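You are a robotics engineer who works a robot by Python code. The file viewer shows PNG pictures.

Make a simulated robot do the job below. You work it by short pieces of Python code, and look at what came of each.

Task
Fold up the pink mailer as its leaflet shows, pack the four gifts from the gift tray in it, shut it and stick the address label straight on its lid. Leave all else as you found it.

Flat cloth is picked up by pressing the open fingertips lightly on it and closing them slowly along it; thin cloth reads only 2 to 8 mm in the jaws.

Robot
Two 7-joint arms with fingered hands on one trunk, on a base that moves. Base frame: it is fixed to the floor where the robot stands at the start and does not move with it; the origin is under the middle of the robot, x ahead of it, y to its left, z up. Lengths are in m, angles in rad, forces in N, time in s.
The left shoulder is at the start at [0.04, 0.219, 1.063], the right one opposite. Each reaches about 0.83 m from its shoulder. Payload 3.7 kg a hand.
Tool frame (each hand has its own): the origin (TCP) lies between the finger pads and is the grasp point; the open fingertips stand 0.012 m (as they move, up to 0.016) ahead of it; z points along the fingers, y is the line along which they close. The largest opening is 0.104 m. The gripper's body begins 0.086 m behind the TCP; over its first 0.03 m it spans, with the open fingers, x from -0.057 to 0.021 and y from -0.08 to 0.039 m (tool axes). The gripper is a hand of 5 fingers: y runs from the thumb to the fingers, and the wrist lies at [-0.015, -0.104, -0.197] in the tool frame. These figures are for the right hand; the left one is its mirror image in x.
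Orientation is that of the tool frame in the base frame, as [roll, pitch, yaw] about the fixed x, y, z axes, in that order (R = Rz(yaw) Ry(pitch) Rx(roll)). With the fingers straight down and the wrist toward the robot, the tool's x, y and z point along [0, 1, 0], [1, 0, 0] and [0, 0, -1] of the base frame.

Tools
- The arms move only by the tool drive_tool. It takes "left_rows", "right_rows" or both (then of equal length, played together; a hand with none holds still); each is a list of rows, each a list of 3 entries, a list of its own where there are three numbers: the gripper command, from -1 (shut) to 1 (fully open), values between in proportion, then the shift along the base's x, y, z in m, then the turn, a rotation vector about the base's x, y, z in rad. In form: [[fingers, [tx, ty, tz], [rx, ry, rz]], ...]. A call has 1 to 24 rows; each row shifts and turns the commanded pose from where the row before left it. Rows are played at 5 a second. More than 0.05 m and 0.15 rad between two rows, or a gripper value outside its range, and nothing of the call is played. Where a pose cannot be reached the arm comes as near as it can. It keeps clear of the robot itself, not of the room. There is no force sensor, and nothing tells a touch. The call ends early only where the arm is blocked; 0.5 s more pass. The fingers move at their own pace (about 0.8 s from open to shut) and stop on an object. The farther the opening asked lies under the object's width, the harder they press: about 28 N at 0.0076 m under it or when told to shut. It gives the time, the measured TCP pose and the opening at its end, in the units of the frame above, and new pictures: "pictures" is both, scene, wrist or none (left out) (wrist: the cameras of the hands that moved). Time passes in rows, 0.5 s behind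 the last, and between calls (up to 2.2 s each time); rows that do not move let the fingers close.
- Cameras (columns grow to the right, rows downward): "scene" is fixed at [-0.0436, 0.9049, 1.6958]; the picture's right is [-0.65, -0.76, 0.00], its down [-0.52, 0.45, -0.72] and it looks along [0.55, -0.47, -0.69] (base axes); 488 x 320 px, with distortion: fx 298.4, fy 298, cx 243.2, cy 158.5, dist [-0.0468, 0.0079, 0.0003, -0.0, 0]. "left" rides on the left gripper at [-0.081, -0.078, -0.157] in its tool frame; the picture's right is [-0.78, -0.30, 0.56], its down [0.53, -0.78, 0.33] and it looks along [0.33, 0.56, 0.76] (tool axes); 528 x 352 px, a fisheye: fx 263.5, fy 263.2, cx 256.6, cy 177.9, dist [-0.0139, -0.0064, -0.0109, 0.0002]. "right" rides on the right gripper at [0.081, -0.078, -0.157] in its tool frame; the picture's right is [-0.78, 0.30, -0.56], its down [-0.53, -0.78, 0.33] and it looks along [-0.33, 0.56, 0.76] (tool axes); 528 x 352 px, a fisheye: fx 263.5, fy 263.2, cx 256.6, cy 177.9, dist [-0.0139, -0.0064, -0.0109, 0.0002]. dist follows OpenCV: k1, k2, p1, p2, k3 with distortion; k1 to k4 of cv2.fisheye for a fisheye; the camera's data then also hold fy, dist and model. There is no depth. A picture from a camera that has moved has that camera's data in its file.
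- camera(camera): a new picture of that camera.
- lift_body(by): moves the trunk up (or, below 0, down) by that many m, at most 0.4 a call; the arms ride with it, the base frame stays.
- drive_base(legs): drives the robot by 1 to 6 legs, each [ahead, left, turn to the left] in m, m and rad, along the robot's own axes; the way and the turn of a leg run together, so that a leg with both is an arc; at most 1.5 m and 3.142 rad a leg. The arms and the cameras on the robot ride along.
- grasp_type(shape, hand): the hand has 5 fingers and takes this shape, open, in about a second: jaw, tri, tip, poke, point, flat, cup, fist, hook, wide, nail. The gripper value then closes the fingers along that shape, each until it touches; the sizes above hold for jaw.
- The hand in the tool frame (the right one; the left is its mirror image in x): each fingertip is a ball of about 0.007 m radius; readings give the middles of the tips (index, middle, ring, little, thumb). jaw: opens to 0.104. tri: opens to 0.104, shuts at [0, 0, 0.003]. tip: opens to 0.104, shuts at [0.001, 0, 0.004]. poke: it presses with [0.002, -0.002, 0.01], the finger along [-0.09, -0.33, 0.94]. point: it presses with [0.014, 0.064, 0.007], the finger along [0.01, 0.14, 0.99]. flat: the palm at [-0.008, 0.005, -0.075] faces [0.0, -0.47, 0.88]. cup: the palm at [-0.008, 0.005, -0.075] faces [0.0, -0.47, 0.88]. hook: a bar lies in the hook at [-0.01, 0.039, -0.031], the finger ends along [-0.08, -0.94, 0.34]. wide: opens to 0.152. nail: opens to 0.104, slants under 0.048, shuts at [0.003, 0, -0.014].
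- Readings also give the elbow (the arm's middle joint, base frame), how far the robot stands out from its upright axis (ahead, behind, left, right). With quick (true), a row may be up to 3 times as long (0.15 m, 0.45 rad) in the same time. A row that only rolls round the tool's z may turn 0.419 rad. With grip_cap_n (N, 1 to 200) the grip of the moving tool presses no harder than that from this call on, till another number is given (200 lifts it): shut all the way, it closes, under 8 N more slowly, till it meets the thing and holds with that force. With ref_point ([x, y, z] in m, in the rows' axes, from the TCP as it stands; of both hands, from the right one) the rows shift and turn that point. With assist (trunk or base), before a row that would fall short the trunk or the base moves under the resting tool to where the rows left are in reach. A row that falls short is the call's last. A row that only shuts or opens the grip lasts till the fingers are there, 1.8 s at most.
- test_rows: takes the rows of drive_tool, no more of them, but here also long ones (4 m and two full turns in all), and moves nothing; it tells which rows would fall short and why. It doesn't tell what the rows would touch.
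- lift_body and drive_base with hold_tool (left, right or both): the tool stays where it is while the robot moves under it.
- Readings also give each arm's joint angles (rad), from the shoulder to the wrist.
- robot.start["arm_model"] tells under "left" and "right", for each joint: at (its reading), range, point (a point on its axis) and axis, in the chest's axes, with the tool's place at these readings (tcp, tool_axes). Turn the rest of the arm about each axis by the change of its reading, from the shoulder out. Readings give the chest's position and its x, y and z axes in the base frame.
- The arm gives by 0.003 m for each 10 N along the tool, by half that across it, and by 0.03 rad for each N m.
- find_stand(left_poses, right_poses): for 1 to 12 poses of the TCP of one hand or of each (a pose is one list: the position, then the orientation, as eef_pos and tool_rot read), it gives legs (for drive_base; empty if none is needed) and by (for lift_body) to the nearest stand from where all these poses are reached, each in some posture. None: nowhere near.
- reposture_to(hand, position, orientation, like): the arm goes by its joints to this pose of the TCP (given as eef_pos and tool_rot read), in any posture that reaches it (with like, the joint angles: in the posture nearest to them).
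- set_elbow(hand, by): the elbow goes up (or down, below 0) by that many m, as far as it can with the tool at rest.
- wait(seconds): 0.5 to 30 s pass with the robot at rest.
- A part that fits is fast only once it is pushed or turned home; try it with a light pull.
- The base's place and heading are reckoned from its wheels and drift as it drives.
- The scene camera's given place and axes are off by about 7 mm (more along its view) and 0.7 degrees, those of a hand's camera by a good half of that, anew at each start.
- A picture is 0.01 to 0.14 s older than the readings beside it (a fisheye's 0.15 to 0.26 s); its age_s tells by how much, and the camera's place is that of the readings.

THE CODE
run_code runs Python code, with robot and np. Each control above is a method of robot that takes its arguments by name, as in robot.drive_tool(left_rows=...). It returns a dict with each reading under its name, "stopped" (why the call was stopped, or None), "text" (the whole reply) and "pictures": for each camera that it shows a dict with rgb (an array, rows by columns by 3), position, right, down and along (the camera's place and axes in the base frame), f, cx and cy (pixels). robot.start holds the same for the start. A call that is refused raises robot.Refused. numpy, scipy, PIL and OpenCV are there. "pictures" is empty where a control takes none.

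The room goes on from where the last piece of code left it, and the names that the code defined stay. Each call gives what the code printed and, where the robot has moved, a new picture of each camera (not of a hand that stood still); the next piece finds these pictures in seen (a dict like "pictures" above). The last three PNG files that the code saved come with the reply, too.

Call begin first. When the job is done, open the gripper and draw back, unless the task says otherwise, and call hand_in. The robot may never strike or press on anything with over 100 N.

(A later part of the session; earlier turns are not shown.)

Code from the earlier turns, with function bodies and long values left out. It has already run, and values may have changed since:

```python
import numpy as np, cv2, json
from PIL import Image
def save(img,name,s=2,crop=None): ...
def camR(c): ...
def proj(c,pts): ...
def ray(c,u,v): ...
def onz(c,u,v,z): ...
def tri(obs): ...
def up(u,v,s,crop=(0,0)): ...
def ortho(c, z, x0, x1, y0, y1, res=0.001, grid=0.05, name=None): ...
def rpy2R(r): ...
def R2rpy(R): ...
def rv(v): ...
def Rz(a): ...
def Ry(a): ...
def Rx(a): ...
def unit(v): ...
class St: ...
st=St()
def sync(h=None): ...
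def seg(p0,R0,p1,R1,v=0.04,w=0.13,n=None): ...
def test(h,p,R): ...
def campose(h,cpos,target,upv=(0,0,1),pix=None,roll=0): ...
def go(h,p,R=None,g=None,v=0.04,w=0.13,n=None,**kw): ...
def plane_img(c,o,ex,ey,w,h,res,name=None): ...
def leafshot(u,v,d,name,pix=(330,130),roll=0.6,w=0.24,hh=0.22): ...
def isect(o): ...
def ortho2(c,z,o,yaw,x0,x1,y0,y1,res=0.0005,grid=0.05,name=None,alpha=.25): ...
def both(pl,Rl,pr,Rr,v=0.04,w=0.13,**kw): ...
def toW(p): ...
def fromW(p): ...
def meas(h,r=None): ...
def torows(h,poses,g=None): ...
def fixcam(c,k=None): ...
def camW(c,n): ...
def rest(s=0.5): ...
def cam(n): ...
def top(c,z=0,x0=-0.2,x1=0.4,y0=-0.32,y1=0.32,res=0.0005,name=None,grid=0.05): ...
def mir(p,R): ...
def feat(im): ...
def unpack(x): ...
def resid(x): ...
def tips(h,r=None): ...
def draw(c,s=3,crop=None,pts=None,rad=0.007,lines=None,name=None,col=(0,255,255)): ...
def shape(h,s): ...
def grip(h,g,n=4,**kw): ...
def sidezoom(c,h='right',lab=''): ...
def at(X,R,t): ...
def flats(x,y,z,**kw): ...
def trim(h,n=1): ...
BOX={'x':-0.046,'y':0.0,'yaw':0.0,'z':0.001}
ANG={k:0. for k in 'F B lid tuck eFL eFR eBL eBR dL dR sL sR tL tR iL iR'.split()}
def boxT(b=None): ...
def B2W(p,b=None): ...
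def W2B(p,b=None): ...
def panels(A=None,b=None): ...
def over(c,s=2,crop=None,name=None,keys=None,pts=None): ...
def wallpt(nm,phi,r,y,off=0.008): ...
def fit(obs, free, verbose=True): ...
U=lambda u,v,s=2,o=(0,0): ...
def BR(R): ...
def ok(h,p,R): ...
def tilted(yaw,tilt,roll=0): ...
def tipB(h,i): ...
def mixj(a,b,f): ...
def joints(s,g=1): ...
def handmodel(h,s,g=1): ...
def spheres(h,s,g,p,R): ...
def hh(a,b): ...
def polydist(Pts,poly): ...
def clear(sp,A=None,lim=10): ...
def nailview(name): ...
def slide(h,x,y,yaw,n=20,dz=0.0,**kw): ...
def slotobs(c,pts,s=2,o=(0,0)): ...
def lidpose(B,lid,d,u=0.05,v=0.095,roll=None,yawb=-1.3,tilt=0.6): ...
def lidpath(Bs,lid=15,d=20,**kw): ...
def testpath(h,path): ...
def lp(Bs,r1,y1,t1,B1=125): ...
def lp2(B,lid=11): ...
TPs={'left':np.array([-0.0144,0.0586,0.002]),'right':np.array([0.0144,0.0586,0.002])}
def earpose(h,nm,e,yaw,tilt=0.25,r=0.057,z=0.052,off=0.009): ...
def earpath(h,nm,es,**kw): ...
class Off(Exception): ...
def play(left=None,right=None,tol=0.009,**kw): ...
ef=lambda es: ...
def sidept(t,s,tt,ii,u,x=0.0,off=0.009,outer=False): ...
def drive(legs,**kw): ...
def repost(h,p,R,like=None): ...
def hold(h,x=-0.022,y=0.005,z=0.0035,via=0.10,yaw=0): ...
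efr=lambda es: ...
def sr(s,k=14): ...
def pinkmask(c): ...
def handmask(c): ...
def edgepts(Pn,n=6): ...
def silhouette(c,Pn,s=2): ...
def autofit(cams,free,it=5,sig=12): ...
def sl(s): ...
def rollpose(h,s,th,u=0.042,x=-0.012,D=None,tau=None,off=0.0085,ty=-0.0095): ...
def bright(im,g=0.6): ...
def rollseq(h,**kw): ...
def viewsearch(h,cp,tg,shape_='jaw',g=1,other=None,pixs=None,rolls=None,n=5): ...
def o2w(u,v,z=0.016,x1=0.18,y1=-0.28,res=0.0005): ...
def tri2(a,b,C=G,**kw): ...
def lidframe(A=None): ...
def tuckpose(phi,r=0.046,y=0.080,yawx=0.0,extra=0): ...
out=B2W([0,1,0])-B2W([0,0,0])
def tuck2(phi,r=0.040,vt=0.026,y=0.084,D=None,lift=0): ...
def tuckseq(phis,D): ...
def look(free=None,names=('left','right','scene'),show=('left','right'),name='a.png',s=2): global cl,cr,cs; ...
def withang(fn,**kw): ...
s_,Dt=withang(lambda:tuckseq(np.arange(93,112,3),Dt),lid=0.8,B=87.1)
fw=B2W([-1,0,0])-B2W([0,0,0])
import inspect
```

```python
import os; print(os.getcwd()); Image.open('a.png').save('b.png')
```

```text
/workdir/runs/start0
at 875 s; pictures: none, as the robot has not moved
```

View /workdir/runs/start0/b.png

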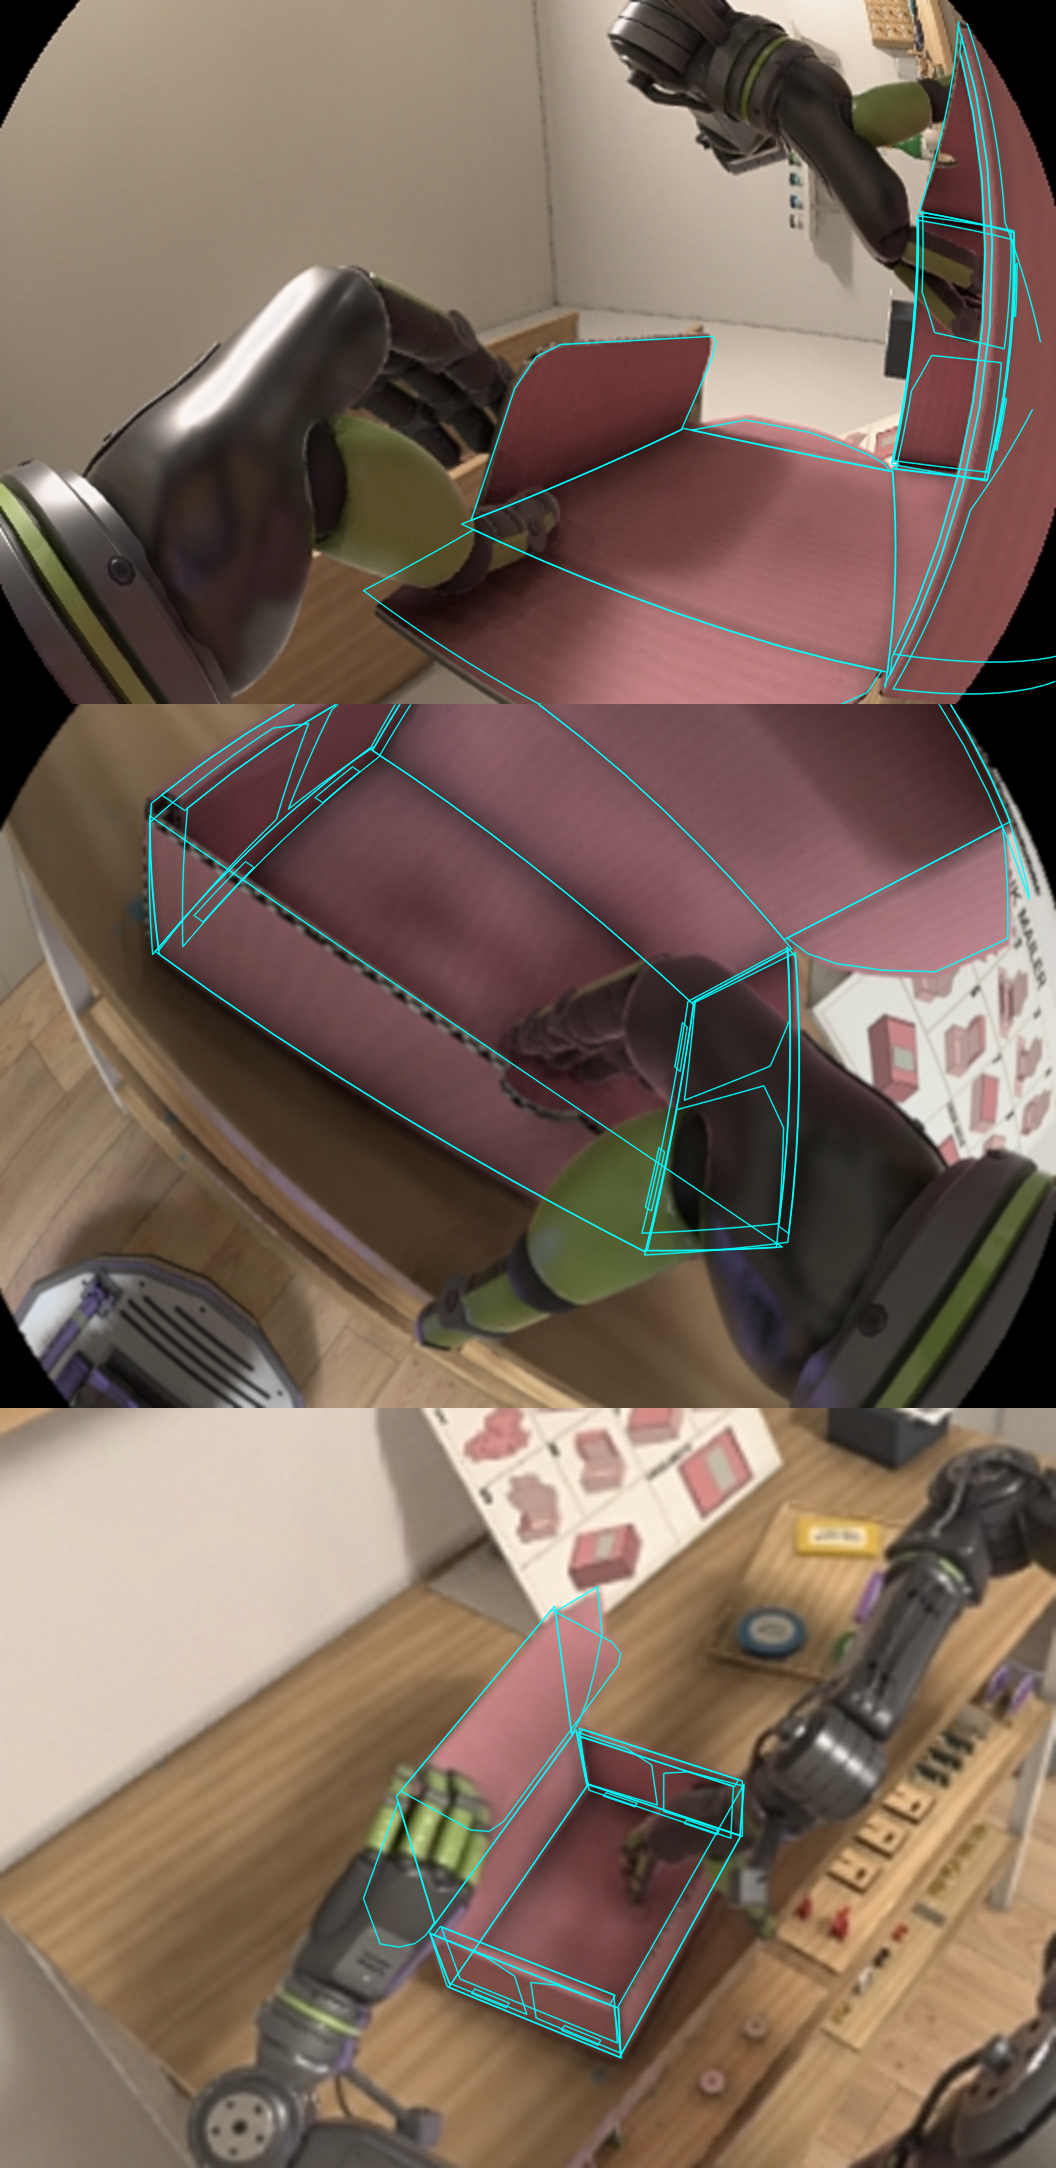

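```python
import glob
print(sorted([(os.path.basename(f),Image.open(f).size) for f in glob.glob('*.png')]))
print(st.cmd['left'][0], withang(lambda:tuck2(106),lid=0.8,B=87.1))
print([ (f, round((withang(lambda:tuck2(f),lid=0.8,B=87.1)[2]+1)*52+15,1)) for f in range(50,120,5)])
print(tipB('left',0),tipB('left',4))
```

```text
[('a.png', (1056, 2168)), ('b.png', (1056, 2168))]
[-0.002   0.0945  0.208 ] (array([0.0017, 0.0953, 0.2129]), array([[ 0.5962, -0.5675,  0.5678],
       [ 0.4113, -0.3915, -0.8231],
       [ 0.6894,  0.7244,  0.    ]]), np.float64(-0.5331635795162653))
[(50, np.float64(60.3)), (55, np.float64(58.9)), (60, np.float64(57.4)), (65, np.float64(55.8)), (70, np.float64(54.1)), (75, np.float64(52.3)), (80, np.float64(50.4)), (85, np.float64(48.4)), (90, np.float64(46.3)), (95, np.float64(44.2)), (100, np.float64(42.0)), (105, np.float64(39.7)), (110, np.float64(37.4)), (115, np.float64(35.1))]
[ 39.3  83.7 218.2] [ 69.5  97.  197.7]
at 875 s; pictures: none, as the robot has not moved
```

```python
def rel():
    s=[]
    for f in [100,92,84,76,68,60,50]:
        q=tuck2(f,lift=0.001 if f>80 else 0.003); s+= [q,q]
    return s
s=withang(rel,lid=0.8,B=87.1)
print([round((q[2]+1)*52+15,1) for q in s])
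play(left=s,tol=0.012)
rest()
look(['tuck','lid','dL','dR'],show=('left',))
print(ANG)
im=Image.open('a.png'); im.save('c.png')
```

```text
[np.float64(41.2), np.float64(41.2), np.float64(44.8), np.float64(44.8), np.float64(48.2), np.float64(48.2), np.float64(50.3), np.float64(50.3), np.float64(53.4), np.float64(53.4), np.float64(56.3), np.float64(56.3), np.float64(59.5), np.float64(59.5)]
left at [0.0082 0.094  0.2284] err [-3.3771  0.9828  0.0331] rot err 0.005 open 0.0431
{'tuck': 47.1, 'lid': -0.3, 'dL': 13.7, 'dR': 6.5} n [71, 50, 94] med 1.07
{'F': 87, 'B': 87.14905392765002, 'lid': -0.2537960852982659, 'tuck': 47.059454054556745, 'eFL': 89, 'eFR': np.float64(93.75464308706833), 'eBL': 89, 'eBR': 90, 'dL': 13.673828465117607, 'dR': 6.510344223967755, 'sL': 90, 'sR': 90, 'tL': 90, 'tR': 90, 'iL': 90, 'iR': 90}
at 879 s; pictures: scene, left, a.png, c.png
```

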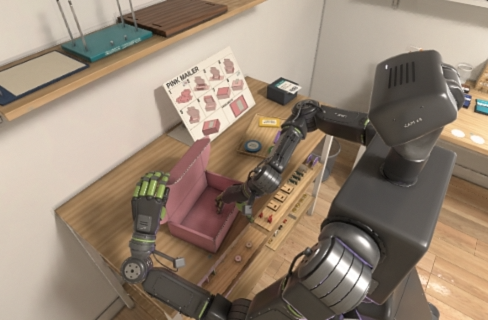

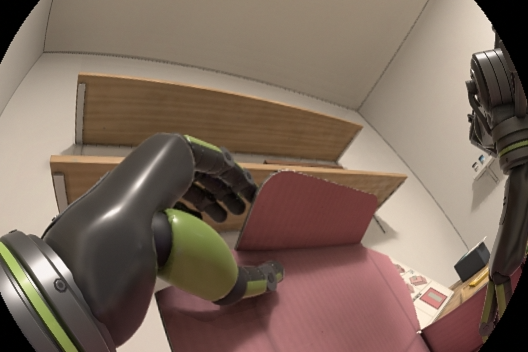

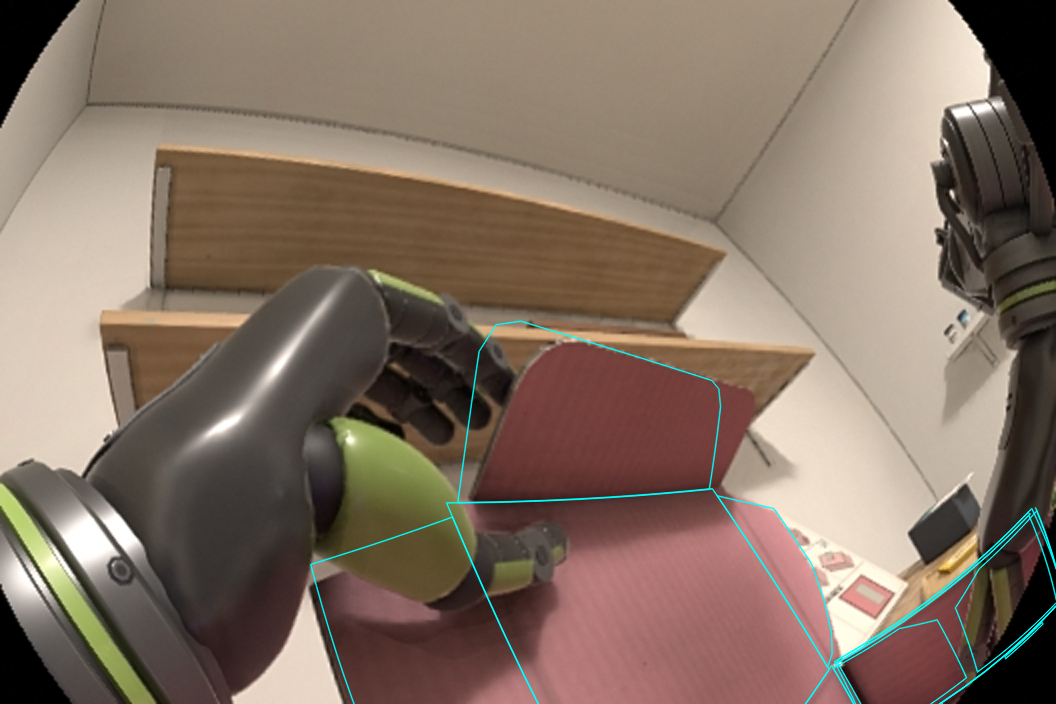

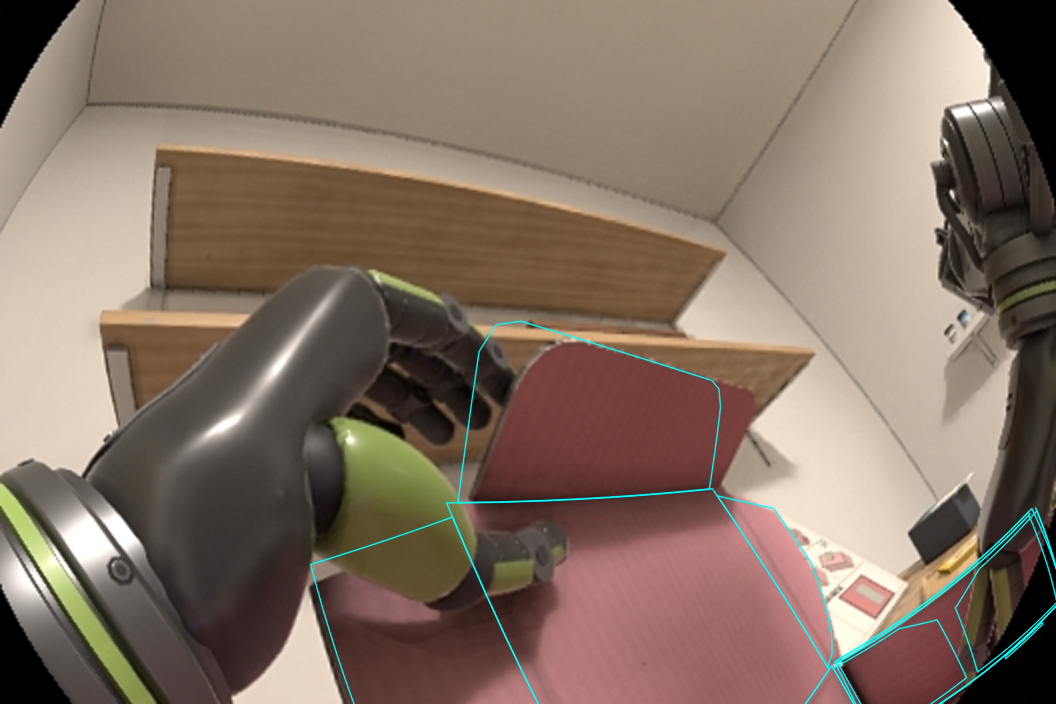

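```python
p,R=st.cmd['left']
go('left',p+fw*0.006,quiet=True)
go('left',p+fw*0.012+out*0.11,v=0.02)
rest()
ANG.update(tuck=68,lid=1,dL=6,dR=3)
look(['tuck','lid','dL','dR'],show=('left','scene'))
print(ANG)
```

```text
left at [-0.0261  0.1991  0.2305] err [-1.9925  1.371   2.1331] rot err 0.004 open 0.0431
{'tuck': 74.2, 'lid': -1.2, 'dL': 8.7, 'dR': 7.2} n [94, 49, 118] med 0.92
{'F': 87, 'B': 87.14905392765002, 'lid': -1.206325270569094, 'tuck': 74.21218831675813, 'eFL': 89, 'eFR': np.float64(93.75464308706833), 'eBL': 89, 'eBR': 90, 'dL': 8.712918678321612, 'dR': 7.177322501369642, 'sL': 90, 'sR': 90, 'tL': 90, 'tR': 90, 'iL': 90, 'iR': 90}
at 881 s; pictures: scene, left, a.png
```

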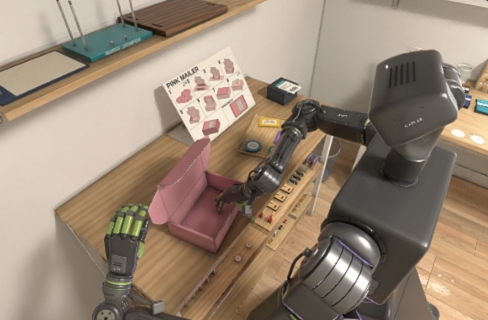

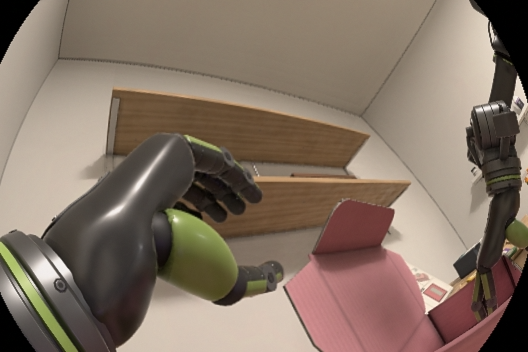

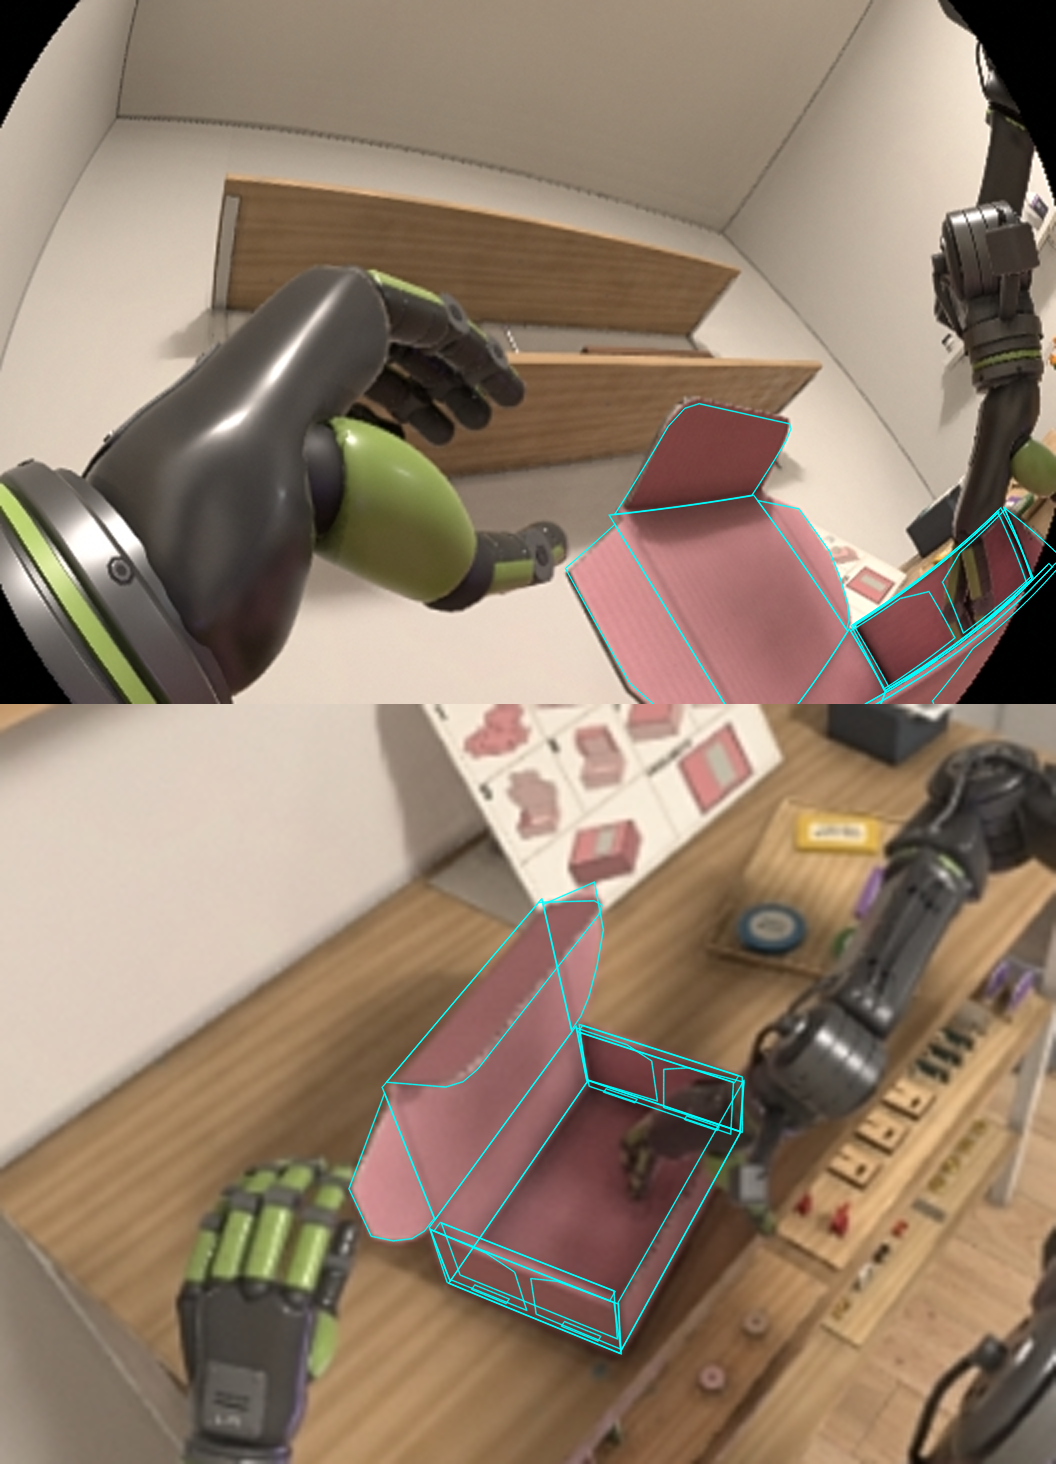

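```python
ANG.update(tuck=73,lid=-0.5,dL=7,dR=5)
def flappose(h,a,u=0.046,v=0.060,lid=None,off=0.008,yaw=None,tilt=42,roll=0):
    s=1 if h=='left' else -1
    if lid is None: lid=LID0+13*np.cos(np.radians(a))
    o,d,n,_=lidframe(dict(ANG,lid=lid)); Y=np.array([0,s,0.]); A=np.radians(a)
    e=Y*np.cos(A)+n*np.sin(A); m=Y*np.sin(A)-n*np.cos(A)
    X=o+Y*0.108+d*v+e*u+m*off
    if yaw is None: yaw=np.interp(a,[0,40,128],[0,5,32])
    zt=np.array([0,-s,0.]); yt=np.array([0,0,1.]); R=np.array([np.cross(yt,zt),yt,zt]).T
    R=Rz(BOX['yaw'])@Rz(s*np.radians(yaw))@Rx(s*np.radians(tilt))@R@Rz(s*np.radians(roll))
    return at(B2W(X),R,TPs[h]),R
LID0=-0.5
spR=spheres('right','jaw',1,*meas('right'))
SH={'left':toW(st.last['chest position'])+[0.04,0.219,0],'right':toW(st.last['chest position'])+[0.04,-0.219,0]}
for a in [7,30,60,90,110,128,135]:
    p,R=flappose('left',a); sp=spheres('left','point',1,p,R)
    w=p+R@[0.015,-0.104,-0.197]
    print(a,p,R[:,2],'wrist',w,round(np.linalg.norm(w-SH['left']),3),clear(sp,dict(ANG,dL=a,lid=LID0+13*np.cos(np.radians(a))),lim=15),hh(sp,spR),ok('left',p,R))
print(st.last['left_joint angles'])
```

```text
7 [0.0048 0.2006 0.0918] [ 0.1732 -0.7227 -0.6691] wrist [-0.031   0.4141  0.1463] 0.556 {'dL': (0.4, 'i3')} (np.float64(190.6), 'i3', 'palm') True
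30 [-0.0129  0.1944  0.0894] [ 0.2092 -0.7131 -0.6691] wrist [-0.0593  0.4059  0.1439] 0.53 {'dL': (0.3, 'i3')} (np.float64(179.1), 'i3', 'palm') True
60 [-0.03    0.1776  0.0901] [ 0.2991 -0.6803 -0.6691] wrist [-0.1032  0.3813  0.1447] 0.484 {'dL': (0.1, 'i3')} (np.float64(160.2), 'i3', 'palm') True
90 [-0.0353  0.1544  0.0948] [ 0.4041 -0.6237 -0.6691] wrist [-0.1402  0.3438  0.1493] 0.435 {'dL': (-0.1, 'i3')} (np.float64(141.3), 'i3', 'palm') True
110 [-0.0313  0.1383  0.0979] [ 0.4685 -0.5769 -0.6691] wrist [-0.1558  0.3154  0.1524] 0.408 {'dL': (-0.2, 'i3')} (np.float64(132.1), 'i3', 'palm') True
128 [-0.0235  0.1252  0.0991] [ 0.5218 -0.5291 -0.6691] wrist [-0.1645  0.2895  0.1537] 0.39 {'dL': (-0.3, 'i3')} (np.float64(128.0), 'i3', 'palm') True
135 [-0.0182  0.1214  0.0991] [ 0.5218 -0.5291 -0.6691] wrist [-0.1592  0.2857  0.1536] 0.392 {'dL': (-0.3, 'i3')} (np.float64(127.6), 'i3', 'palm') True
[0.323, 0.421, 0.372, 1.37, 2.454, -1.44, -1.466]
at 881 s; pictures: scene
```

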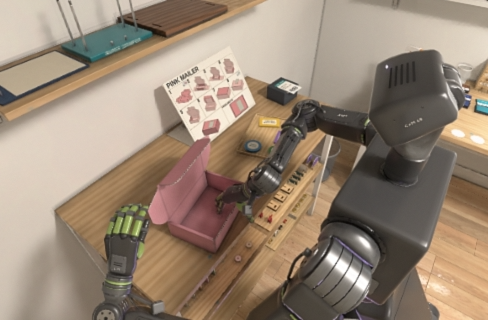

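```python
def noidx(sp,pref='i'):
    k=[i for i,n in enumerate(sp[2]) if not n.startswith(pref)]
    return sp[0][k],sp[1][k],[sp[2][i] for i in k]
for a in [-10,7,30,60,90,110,128]:
    p,R=flappose('left',a); sp=noidx(spheres('left','point',1,p,R))
    print(a,clear(sp,dict(ANG,dL=max(a,7),lid=LID0+13*np.cos(np.radians(a))),lim=25))
out=Rz(BOX['yaw'])@np.array([0,1.,0]); outR=-out; fw=Rz(BOX['yaw'])@np.array([-1.,0,0])
p,R=st.cmd['left']; go('left',p+out*0.03,quiet=True)
shape('left','point'); sync('left')
p0,R0=flappose('left',-12,lid=LID0)
print(p0,toW(st.last['left_elbow']))
pre=p0+out*0.05+[0,0,0.02]
path=seg(*st.cmd['left'],pre,R0,0.03,0.1)
print(testpath('left',path))
for q in path[::2]: print(clear(spheres('left','point',1,*q),lim=25),end=' ')
```

```text
-10 {'dL': (21.2, 't3')}
7 {'dL': (16.3, 't3')}
30 {'dL': (22.2, 't3')}
60 {}
90 {}
110 {}
128 {}
[0.034  0.2035 0.0911] [-0.3537  0.2794  0.0821]
every row is in reach
{} {} {} {}
at 884 s; pictures: scene, left
```

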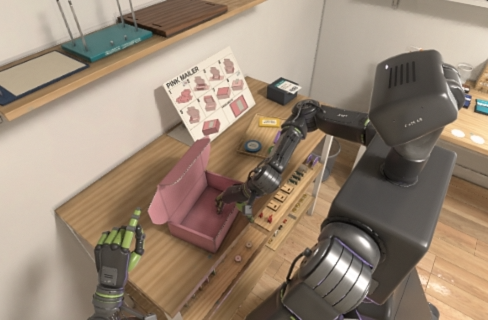

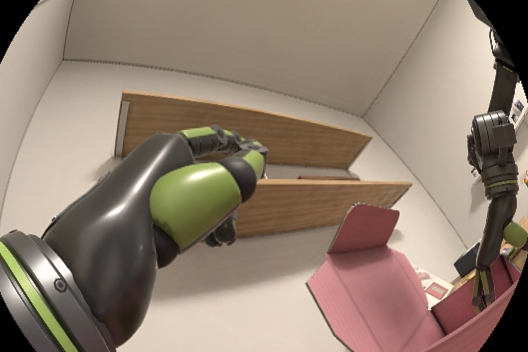

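```python
play(left=path); trim('left'); print(toW(st.last['left_elbow']),st.last['left_joint angles'])
go('left',p0,R0,v=0.015); rest()
print(tipB('left',0))
look(['dL','lid'],show=('left','scene'))
```

```text
left at [0.0253 0.2508 0.107 ] err [ 2.2097 -1.5583 -4.08  ] rot err 0.002 open 0.0959
[-0.2702  0.3223  0.1821] [0.813, 0.686, -0.087, 0.665, 2.0, -1.813, -1.592]
left at [0.0332 0.2037 0.0908] err [-0.792   0.1504 -0.28  ] rot err 0.003 open 0.0959
[101.2 151.  135.1]
{'dL': 6.5, 'lid': -0.7} n [162, 52, 118] med 1.21
at 889 s; pictures: scene, left, a.png
```

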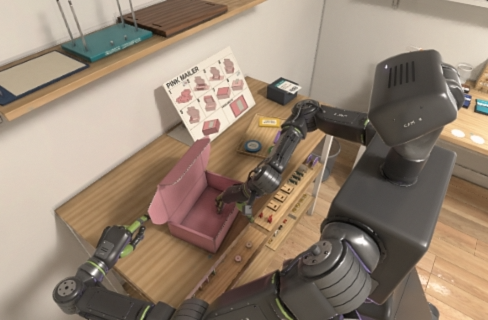

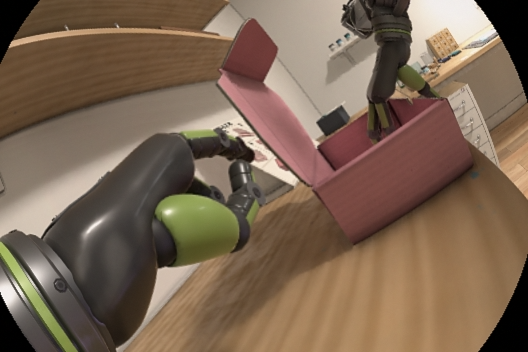

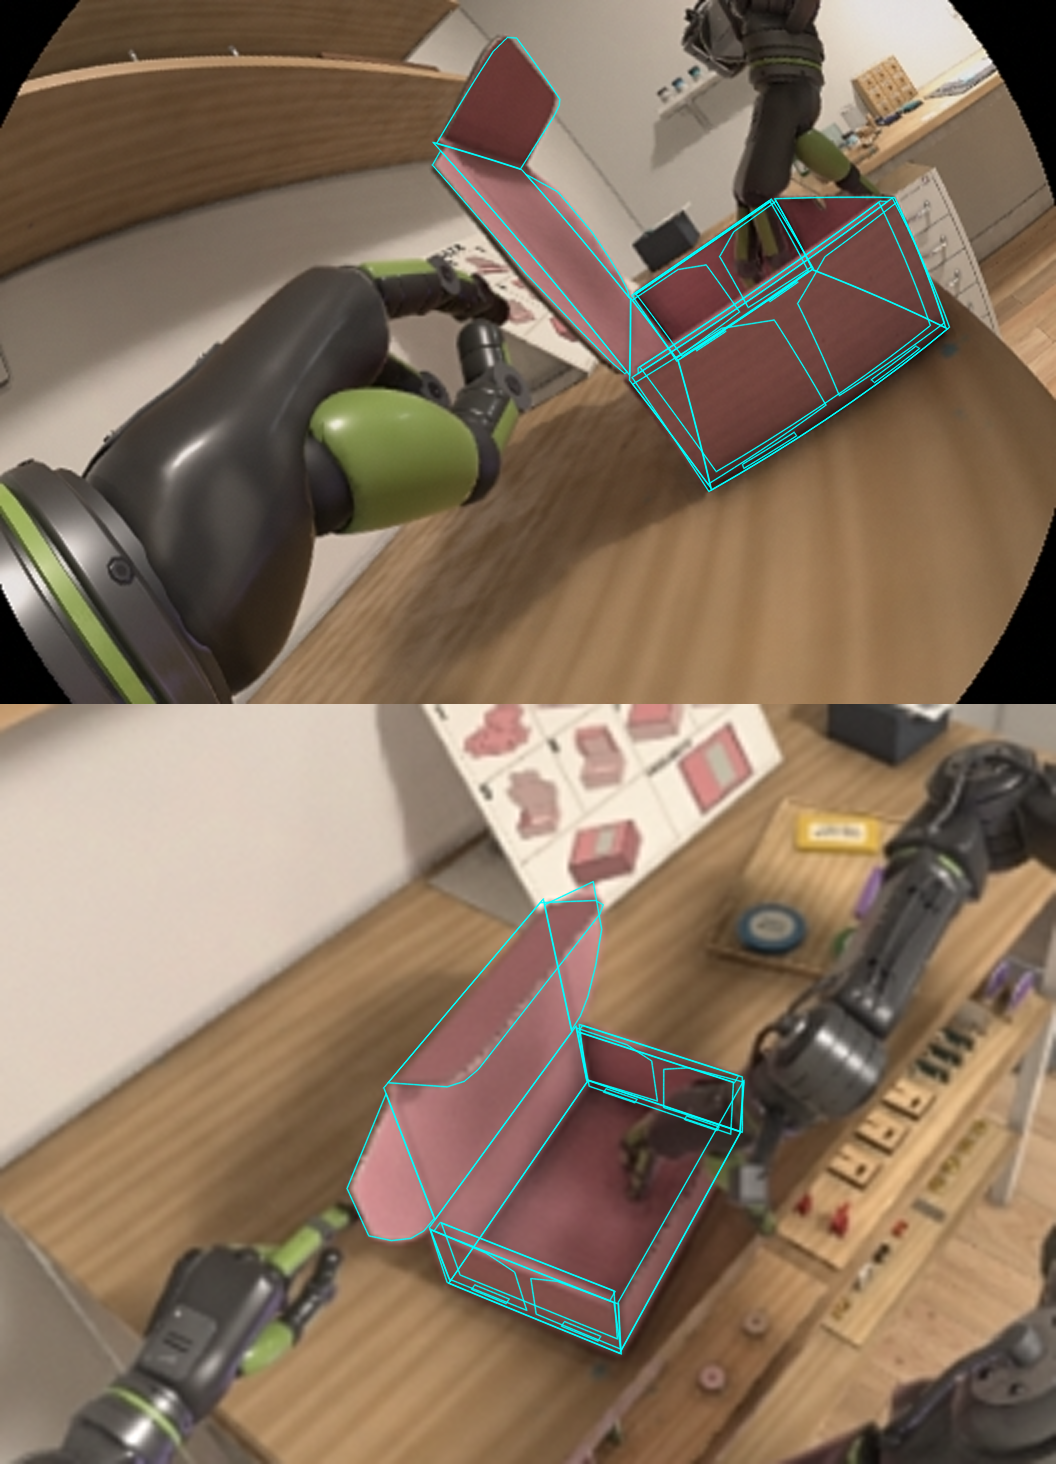

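```python
def lidd(a,a0=7): return LID0+13*np.cos(np.radians(a))*np.clip((a-a0)/35,0,1)
full=[flappose('left',a,lid=lidd(a)) for a in np.arange(-8,129,4)]
print(testpath('left',full))
s=[flappose('left',a,lid=lidd(a)) for a in np.arange(-8,73,4)]
play(left=s); rest()
ANG.update(dL=72,lid=lidd(72))
look(['dL','lid'],show=('left','right'))
print(tipB('left',0),st.last['left_joint angles'])
```

```text
every row is in reach
left at [-0.0352  0.1721  0.0922] err [-1.3748  3.4237  0.485 ] rot err 0.015 open 0.0959
{'dL': 72.0, 'lid': 20.8} n [139, 52, 72] med 2.81
[ 40.7 132.1 138.2] [0.145, 0.656, 0.154, 1.571, 2.026, -1.23, -1.278]
at 894 s; pictures: scene, left, a.png
```

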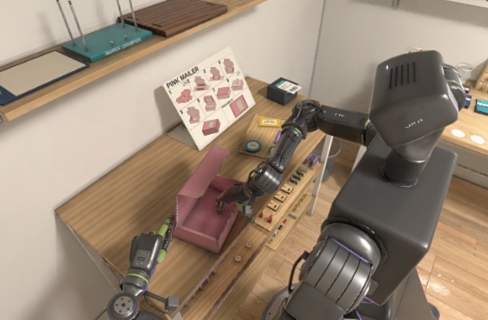

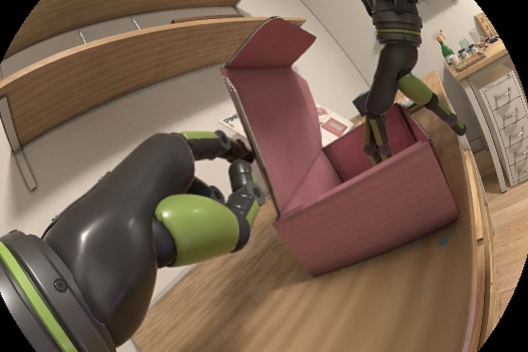

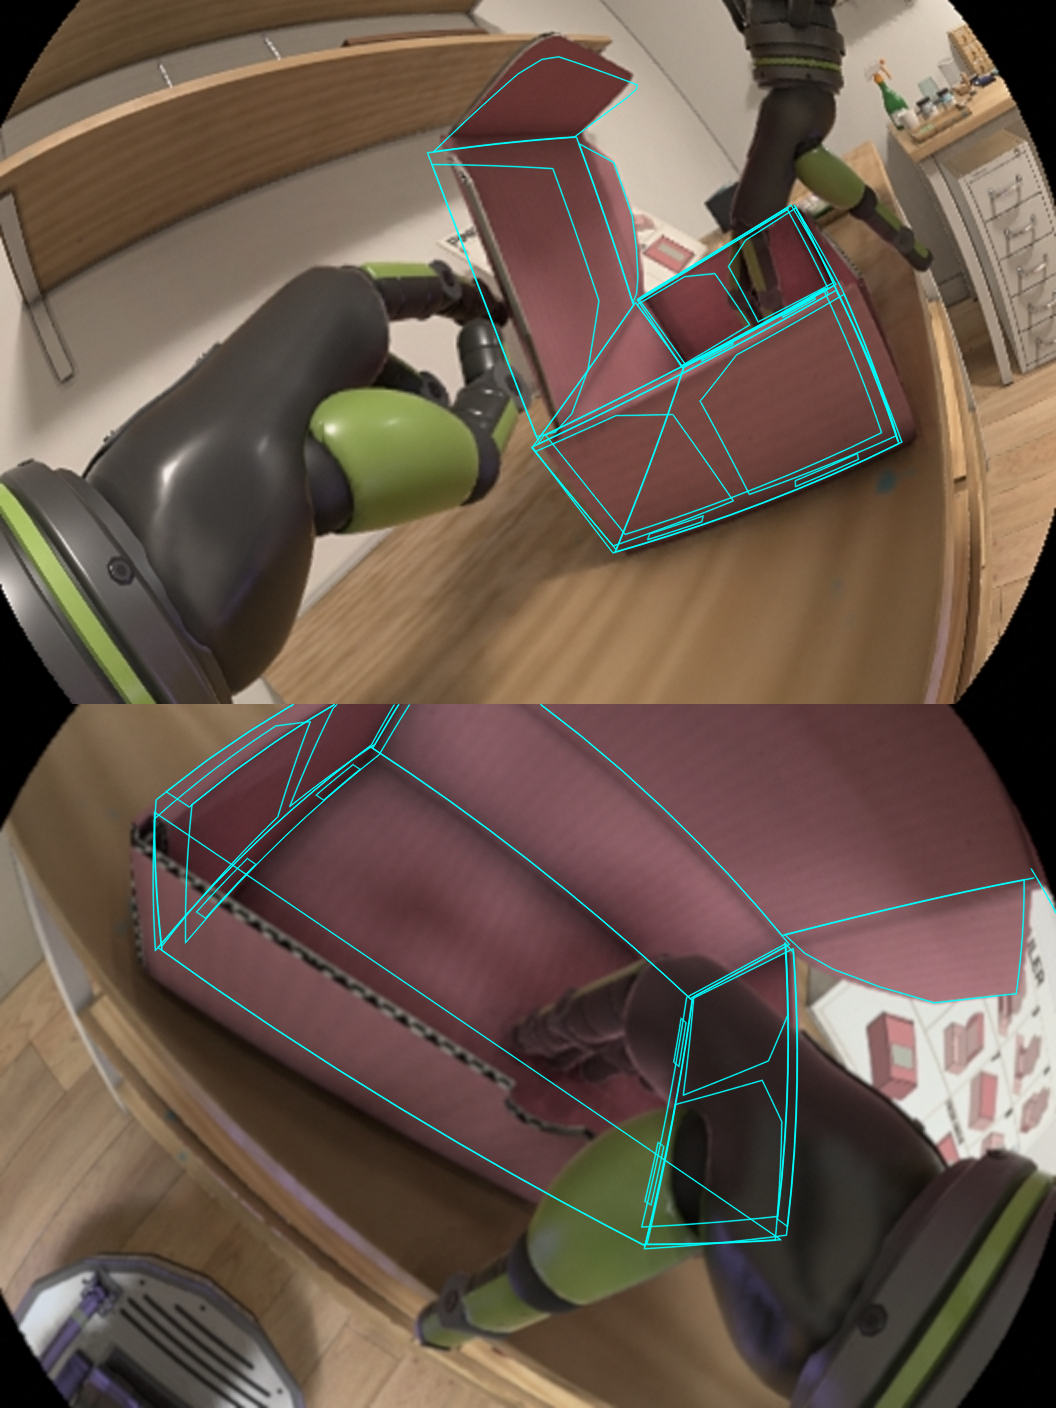

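```python
ANG.update(dL=48,lid=20)
look(['x','y','yaw','dL','lid','tuck'],show=('left','right','scene'))
print(BOX, tips('right')[:,2]*1000, (meas('right')[0]-st.cmd['right'][0])*1000)
```

```text
{'x': -44.3, 'y': -11.3, 'yaw': 13.7, 'dL': 48.3, 'lid': 18.8, 'tuck': 71.4} n [139, 51, 70] med 1.41
{'x': np.float64(-0.04427549655402373), 'y': np.float64(-0.011256752142181527), 'yaw': np.float64(0.23850322368716723), 'z': 0.001} [10.1388 10.7761 14.0447 34.6525 17.3402] [0.643  0.5751 4.2832]
at 894 s; pictures: none, as the robot has not moved
```

View /workdir/runs/start0/a.png

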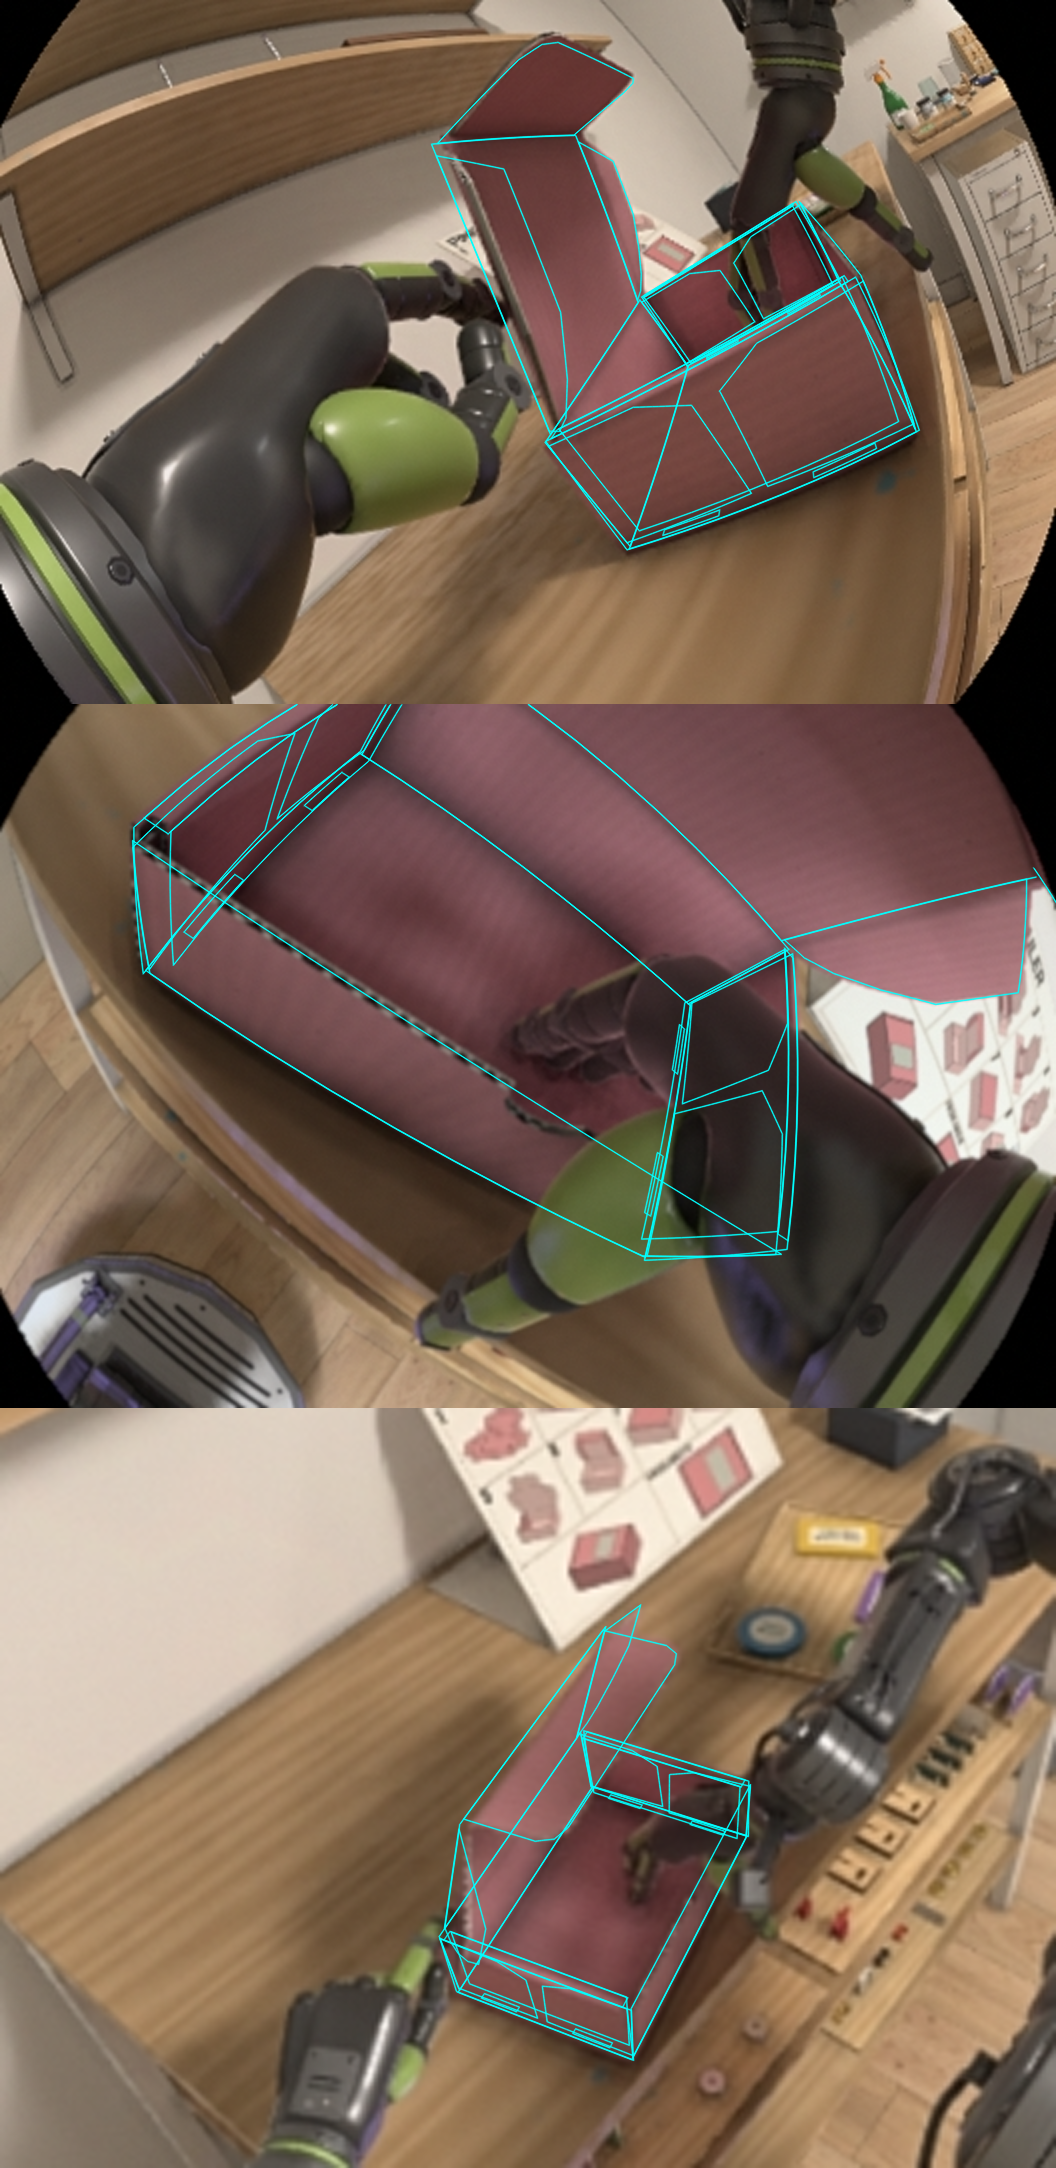

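```python
p,R=st.cmd['left']
p1,R1=flappose('left',-8,u=0.055,v=0.068,lid=LID0,yaw=12)
pm=p-fw*0.03+out*0.012
go('left',pm,R,v=0.005,quiet=True); go('left',p1,R1,v=0.008)
p,R=st.cmd['right']; go('right',p-[0,0,0.003],v=0.002,tol=0.012); rest()
ANG.update(dL=10,lid=0,tuck=73)
look(['x','y','yaw','dL','lid','tuck'],show=('left','scene'))
print(tipB('left',0))
```

```text
left at [0.0083 0.2129 0.1012] err [-1.9858  0.7901  2.0277] rot err 0.003 open 0.0
right at [-0.11   -0.0498  0.0157] err [0.4108 1.3471 6.0832] rot err 0.034 open 0.1027
{'x': -44.1, 'y': -12.7, 'yaw': 14.1, 'dL': 21.1, 'lid': 5.6, 'tuck': 71.6} n [150, 50, 111] med 1.32
[100.7 161.1 147.2]
at 898 s; pictures: scene, left, a.png
```

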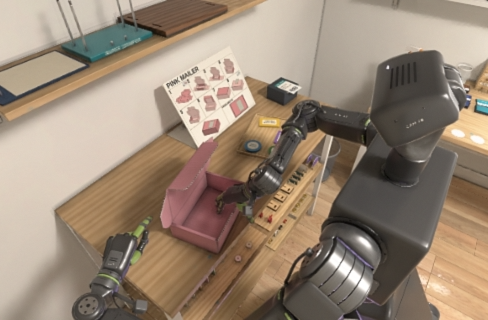

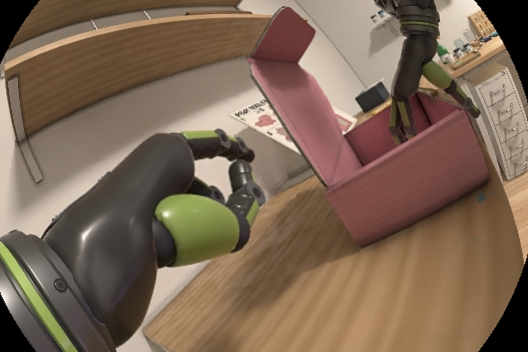

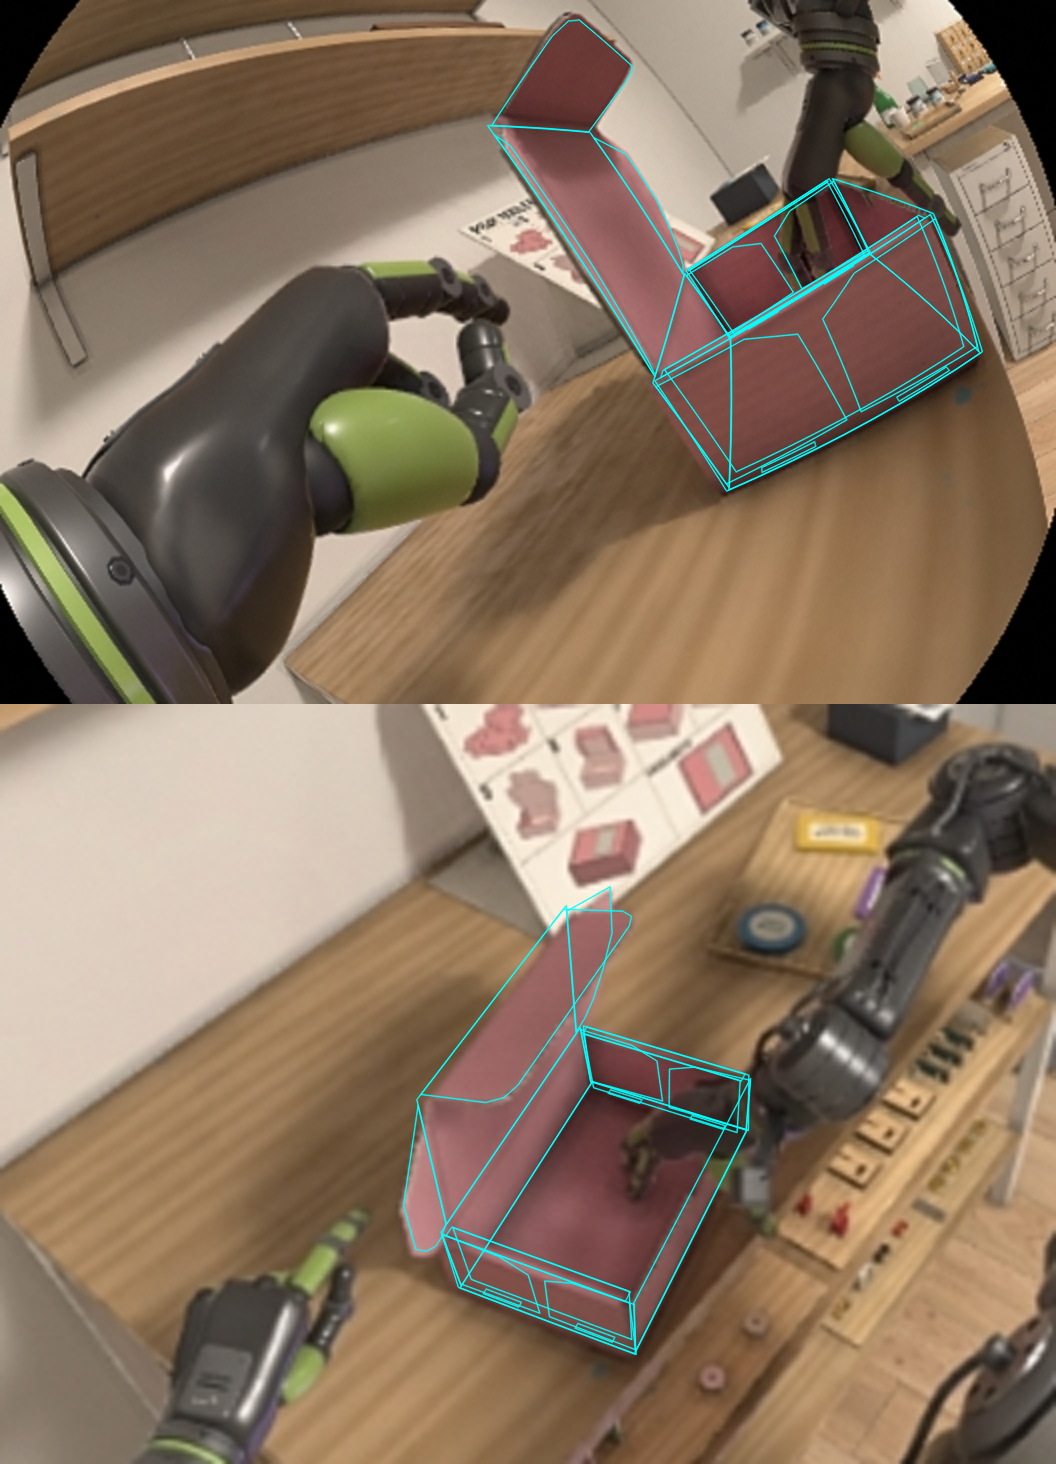

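```python
def fp(h,a,du=0,dl=0,v=0.068):
    lid=np.interp(a,[21,30,45,60,75,90,110,130],[5.6,10,15,12,8,4,-2,-6])+dl
    return flappose(h,a,u=np.interp(a,[20,130],[0.057,0.050])+du,v=v,lid=lid,off=0.007)
go('left',*fp('left',8),v=0.01,quiet=True); print(trim('left'))
play(left=[fp('left',a) for a in np.arange(12,61,3)]); rest()
ANG.update(dL=58,lid=13)
look(['x','y','yaw','dL','lid'],show=('left','scene'))
def flapuv(h,lid=None):
    s=1 if h=='left' else -1
    o,d,n,_=lidframe(); X=W2B(tips(h)[0])-o-[0,s*0.108,0]
    yy=X[1]*s; nn=X@n; r=np.hypot(yy,nn); a=np.arctan2(nn,yy)+np.arcsin(0.008/r)
    print('from tip: flap %.1f u %.1f v %.1f'%(np.degrees(a),np.sqrt(r*r-0.008**2)*1000,X@d*1000))
flapuv('left')
```

```text
[ 0.  -1.   0.2]
left at [-0.0576  0.172   0.0943] err [-0.5049 -1.7892  1.908 ] rot err 0.003 open 0.0962
{'x': -43.4, 'y': -9.9, 'yaw': 13.6, 'dL': 59.8, 'lid': 12.7} n [149, 52, 75] med 1.33
from tip: flap 66.2 u 53.3 v 74.5
at 905 s; pictures: scene, left, a.png
```

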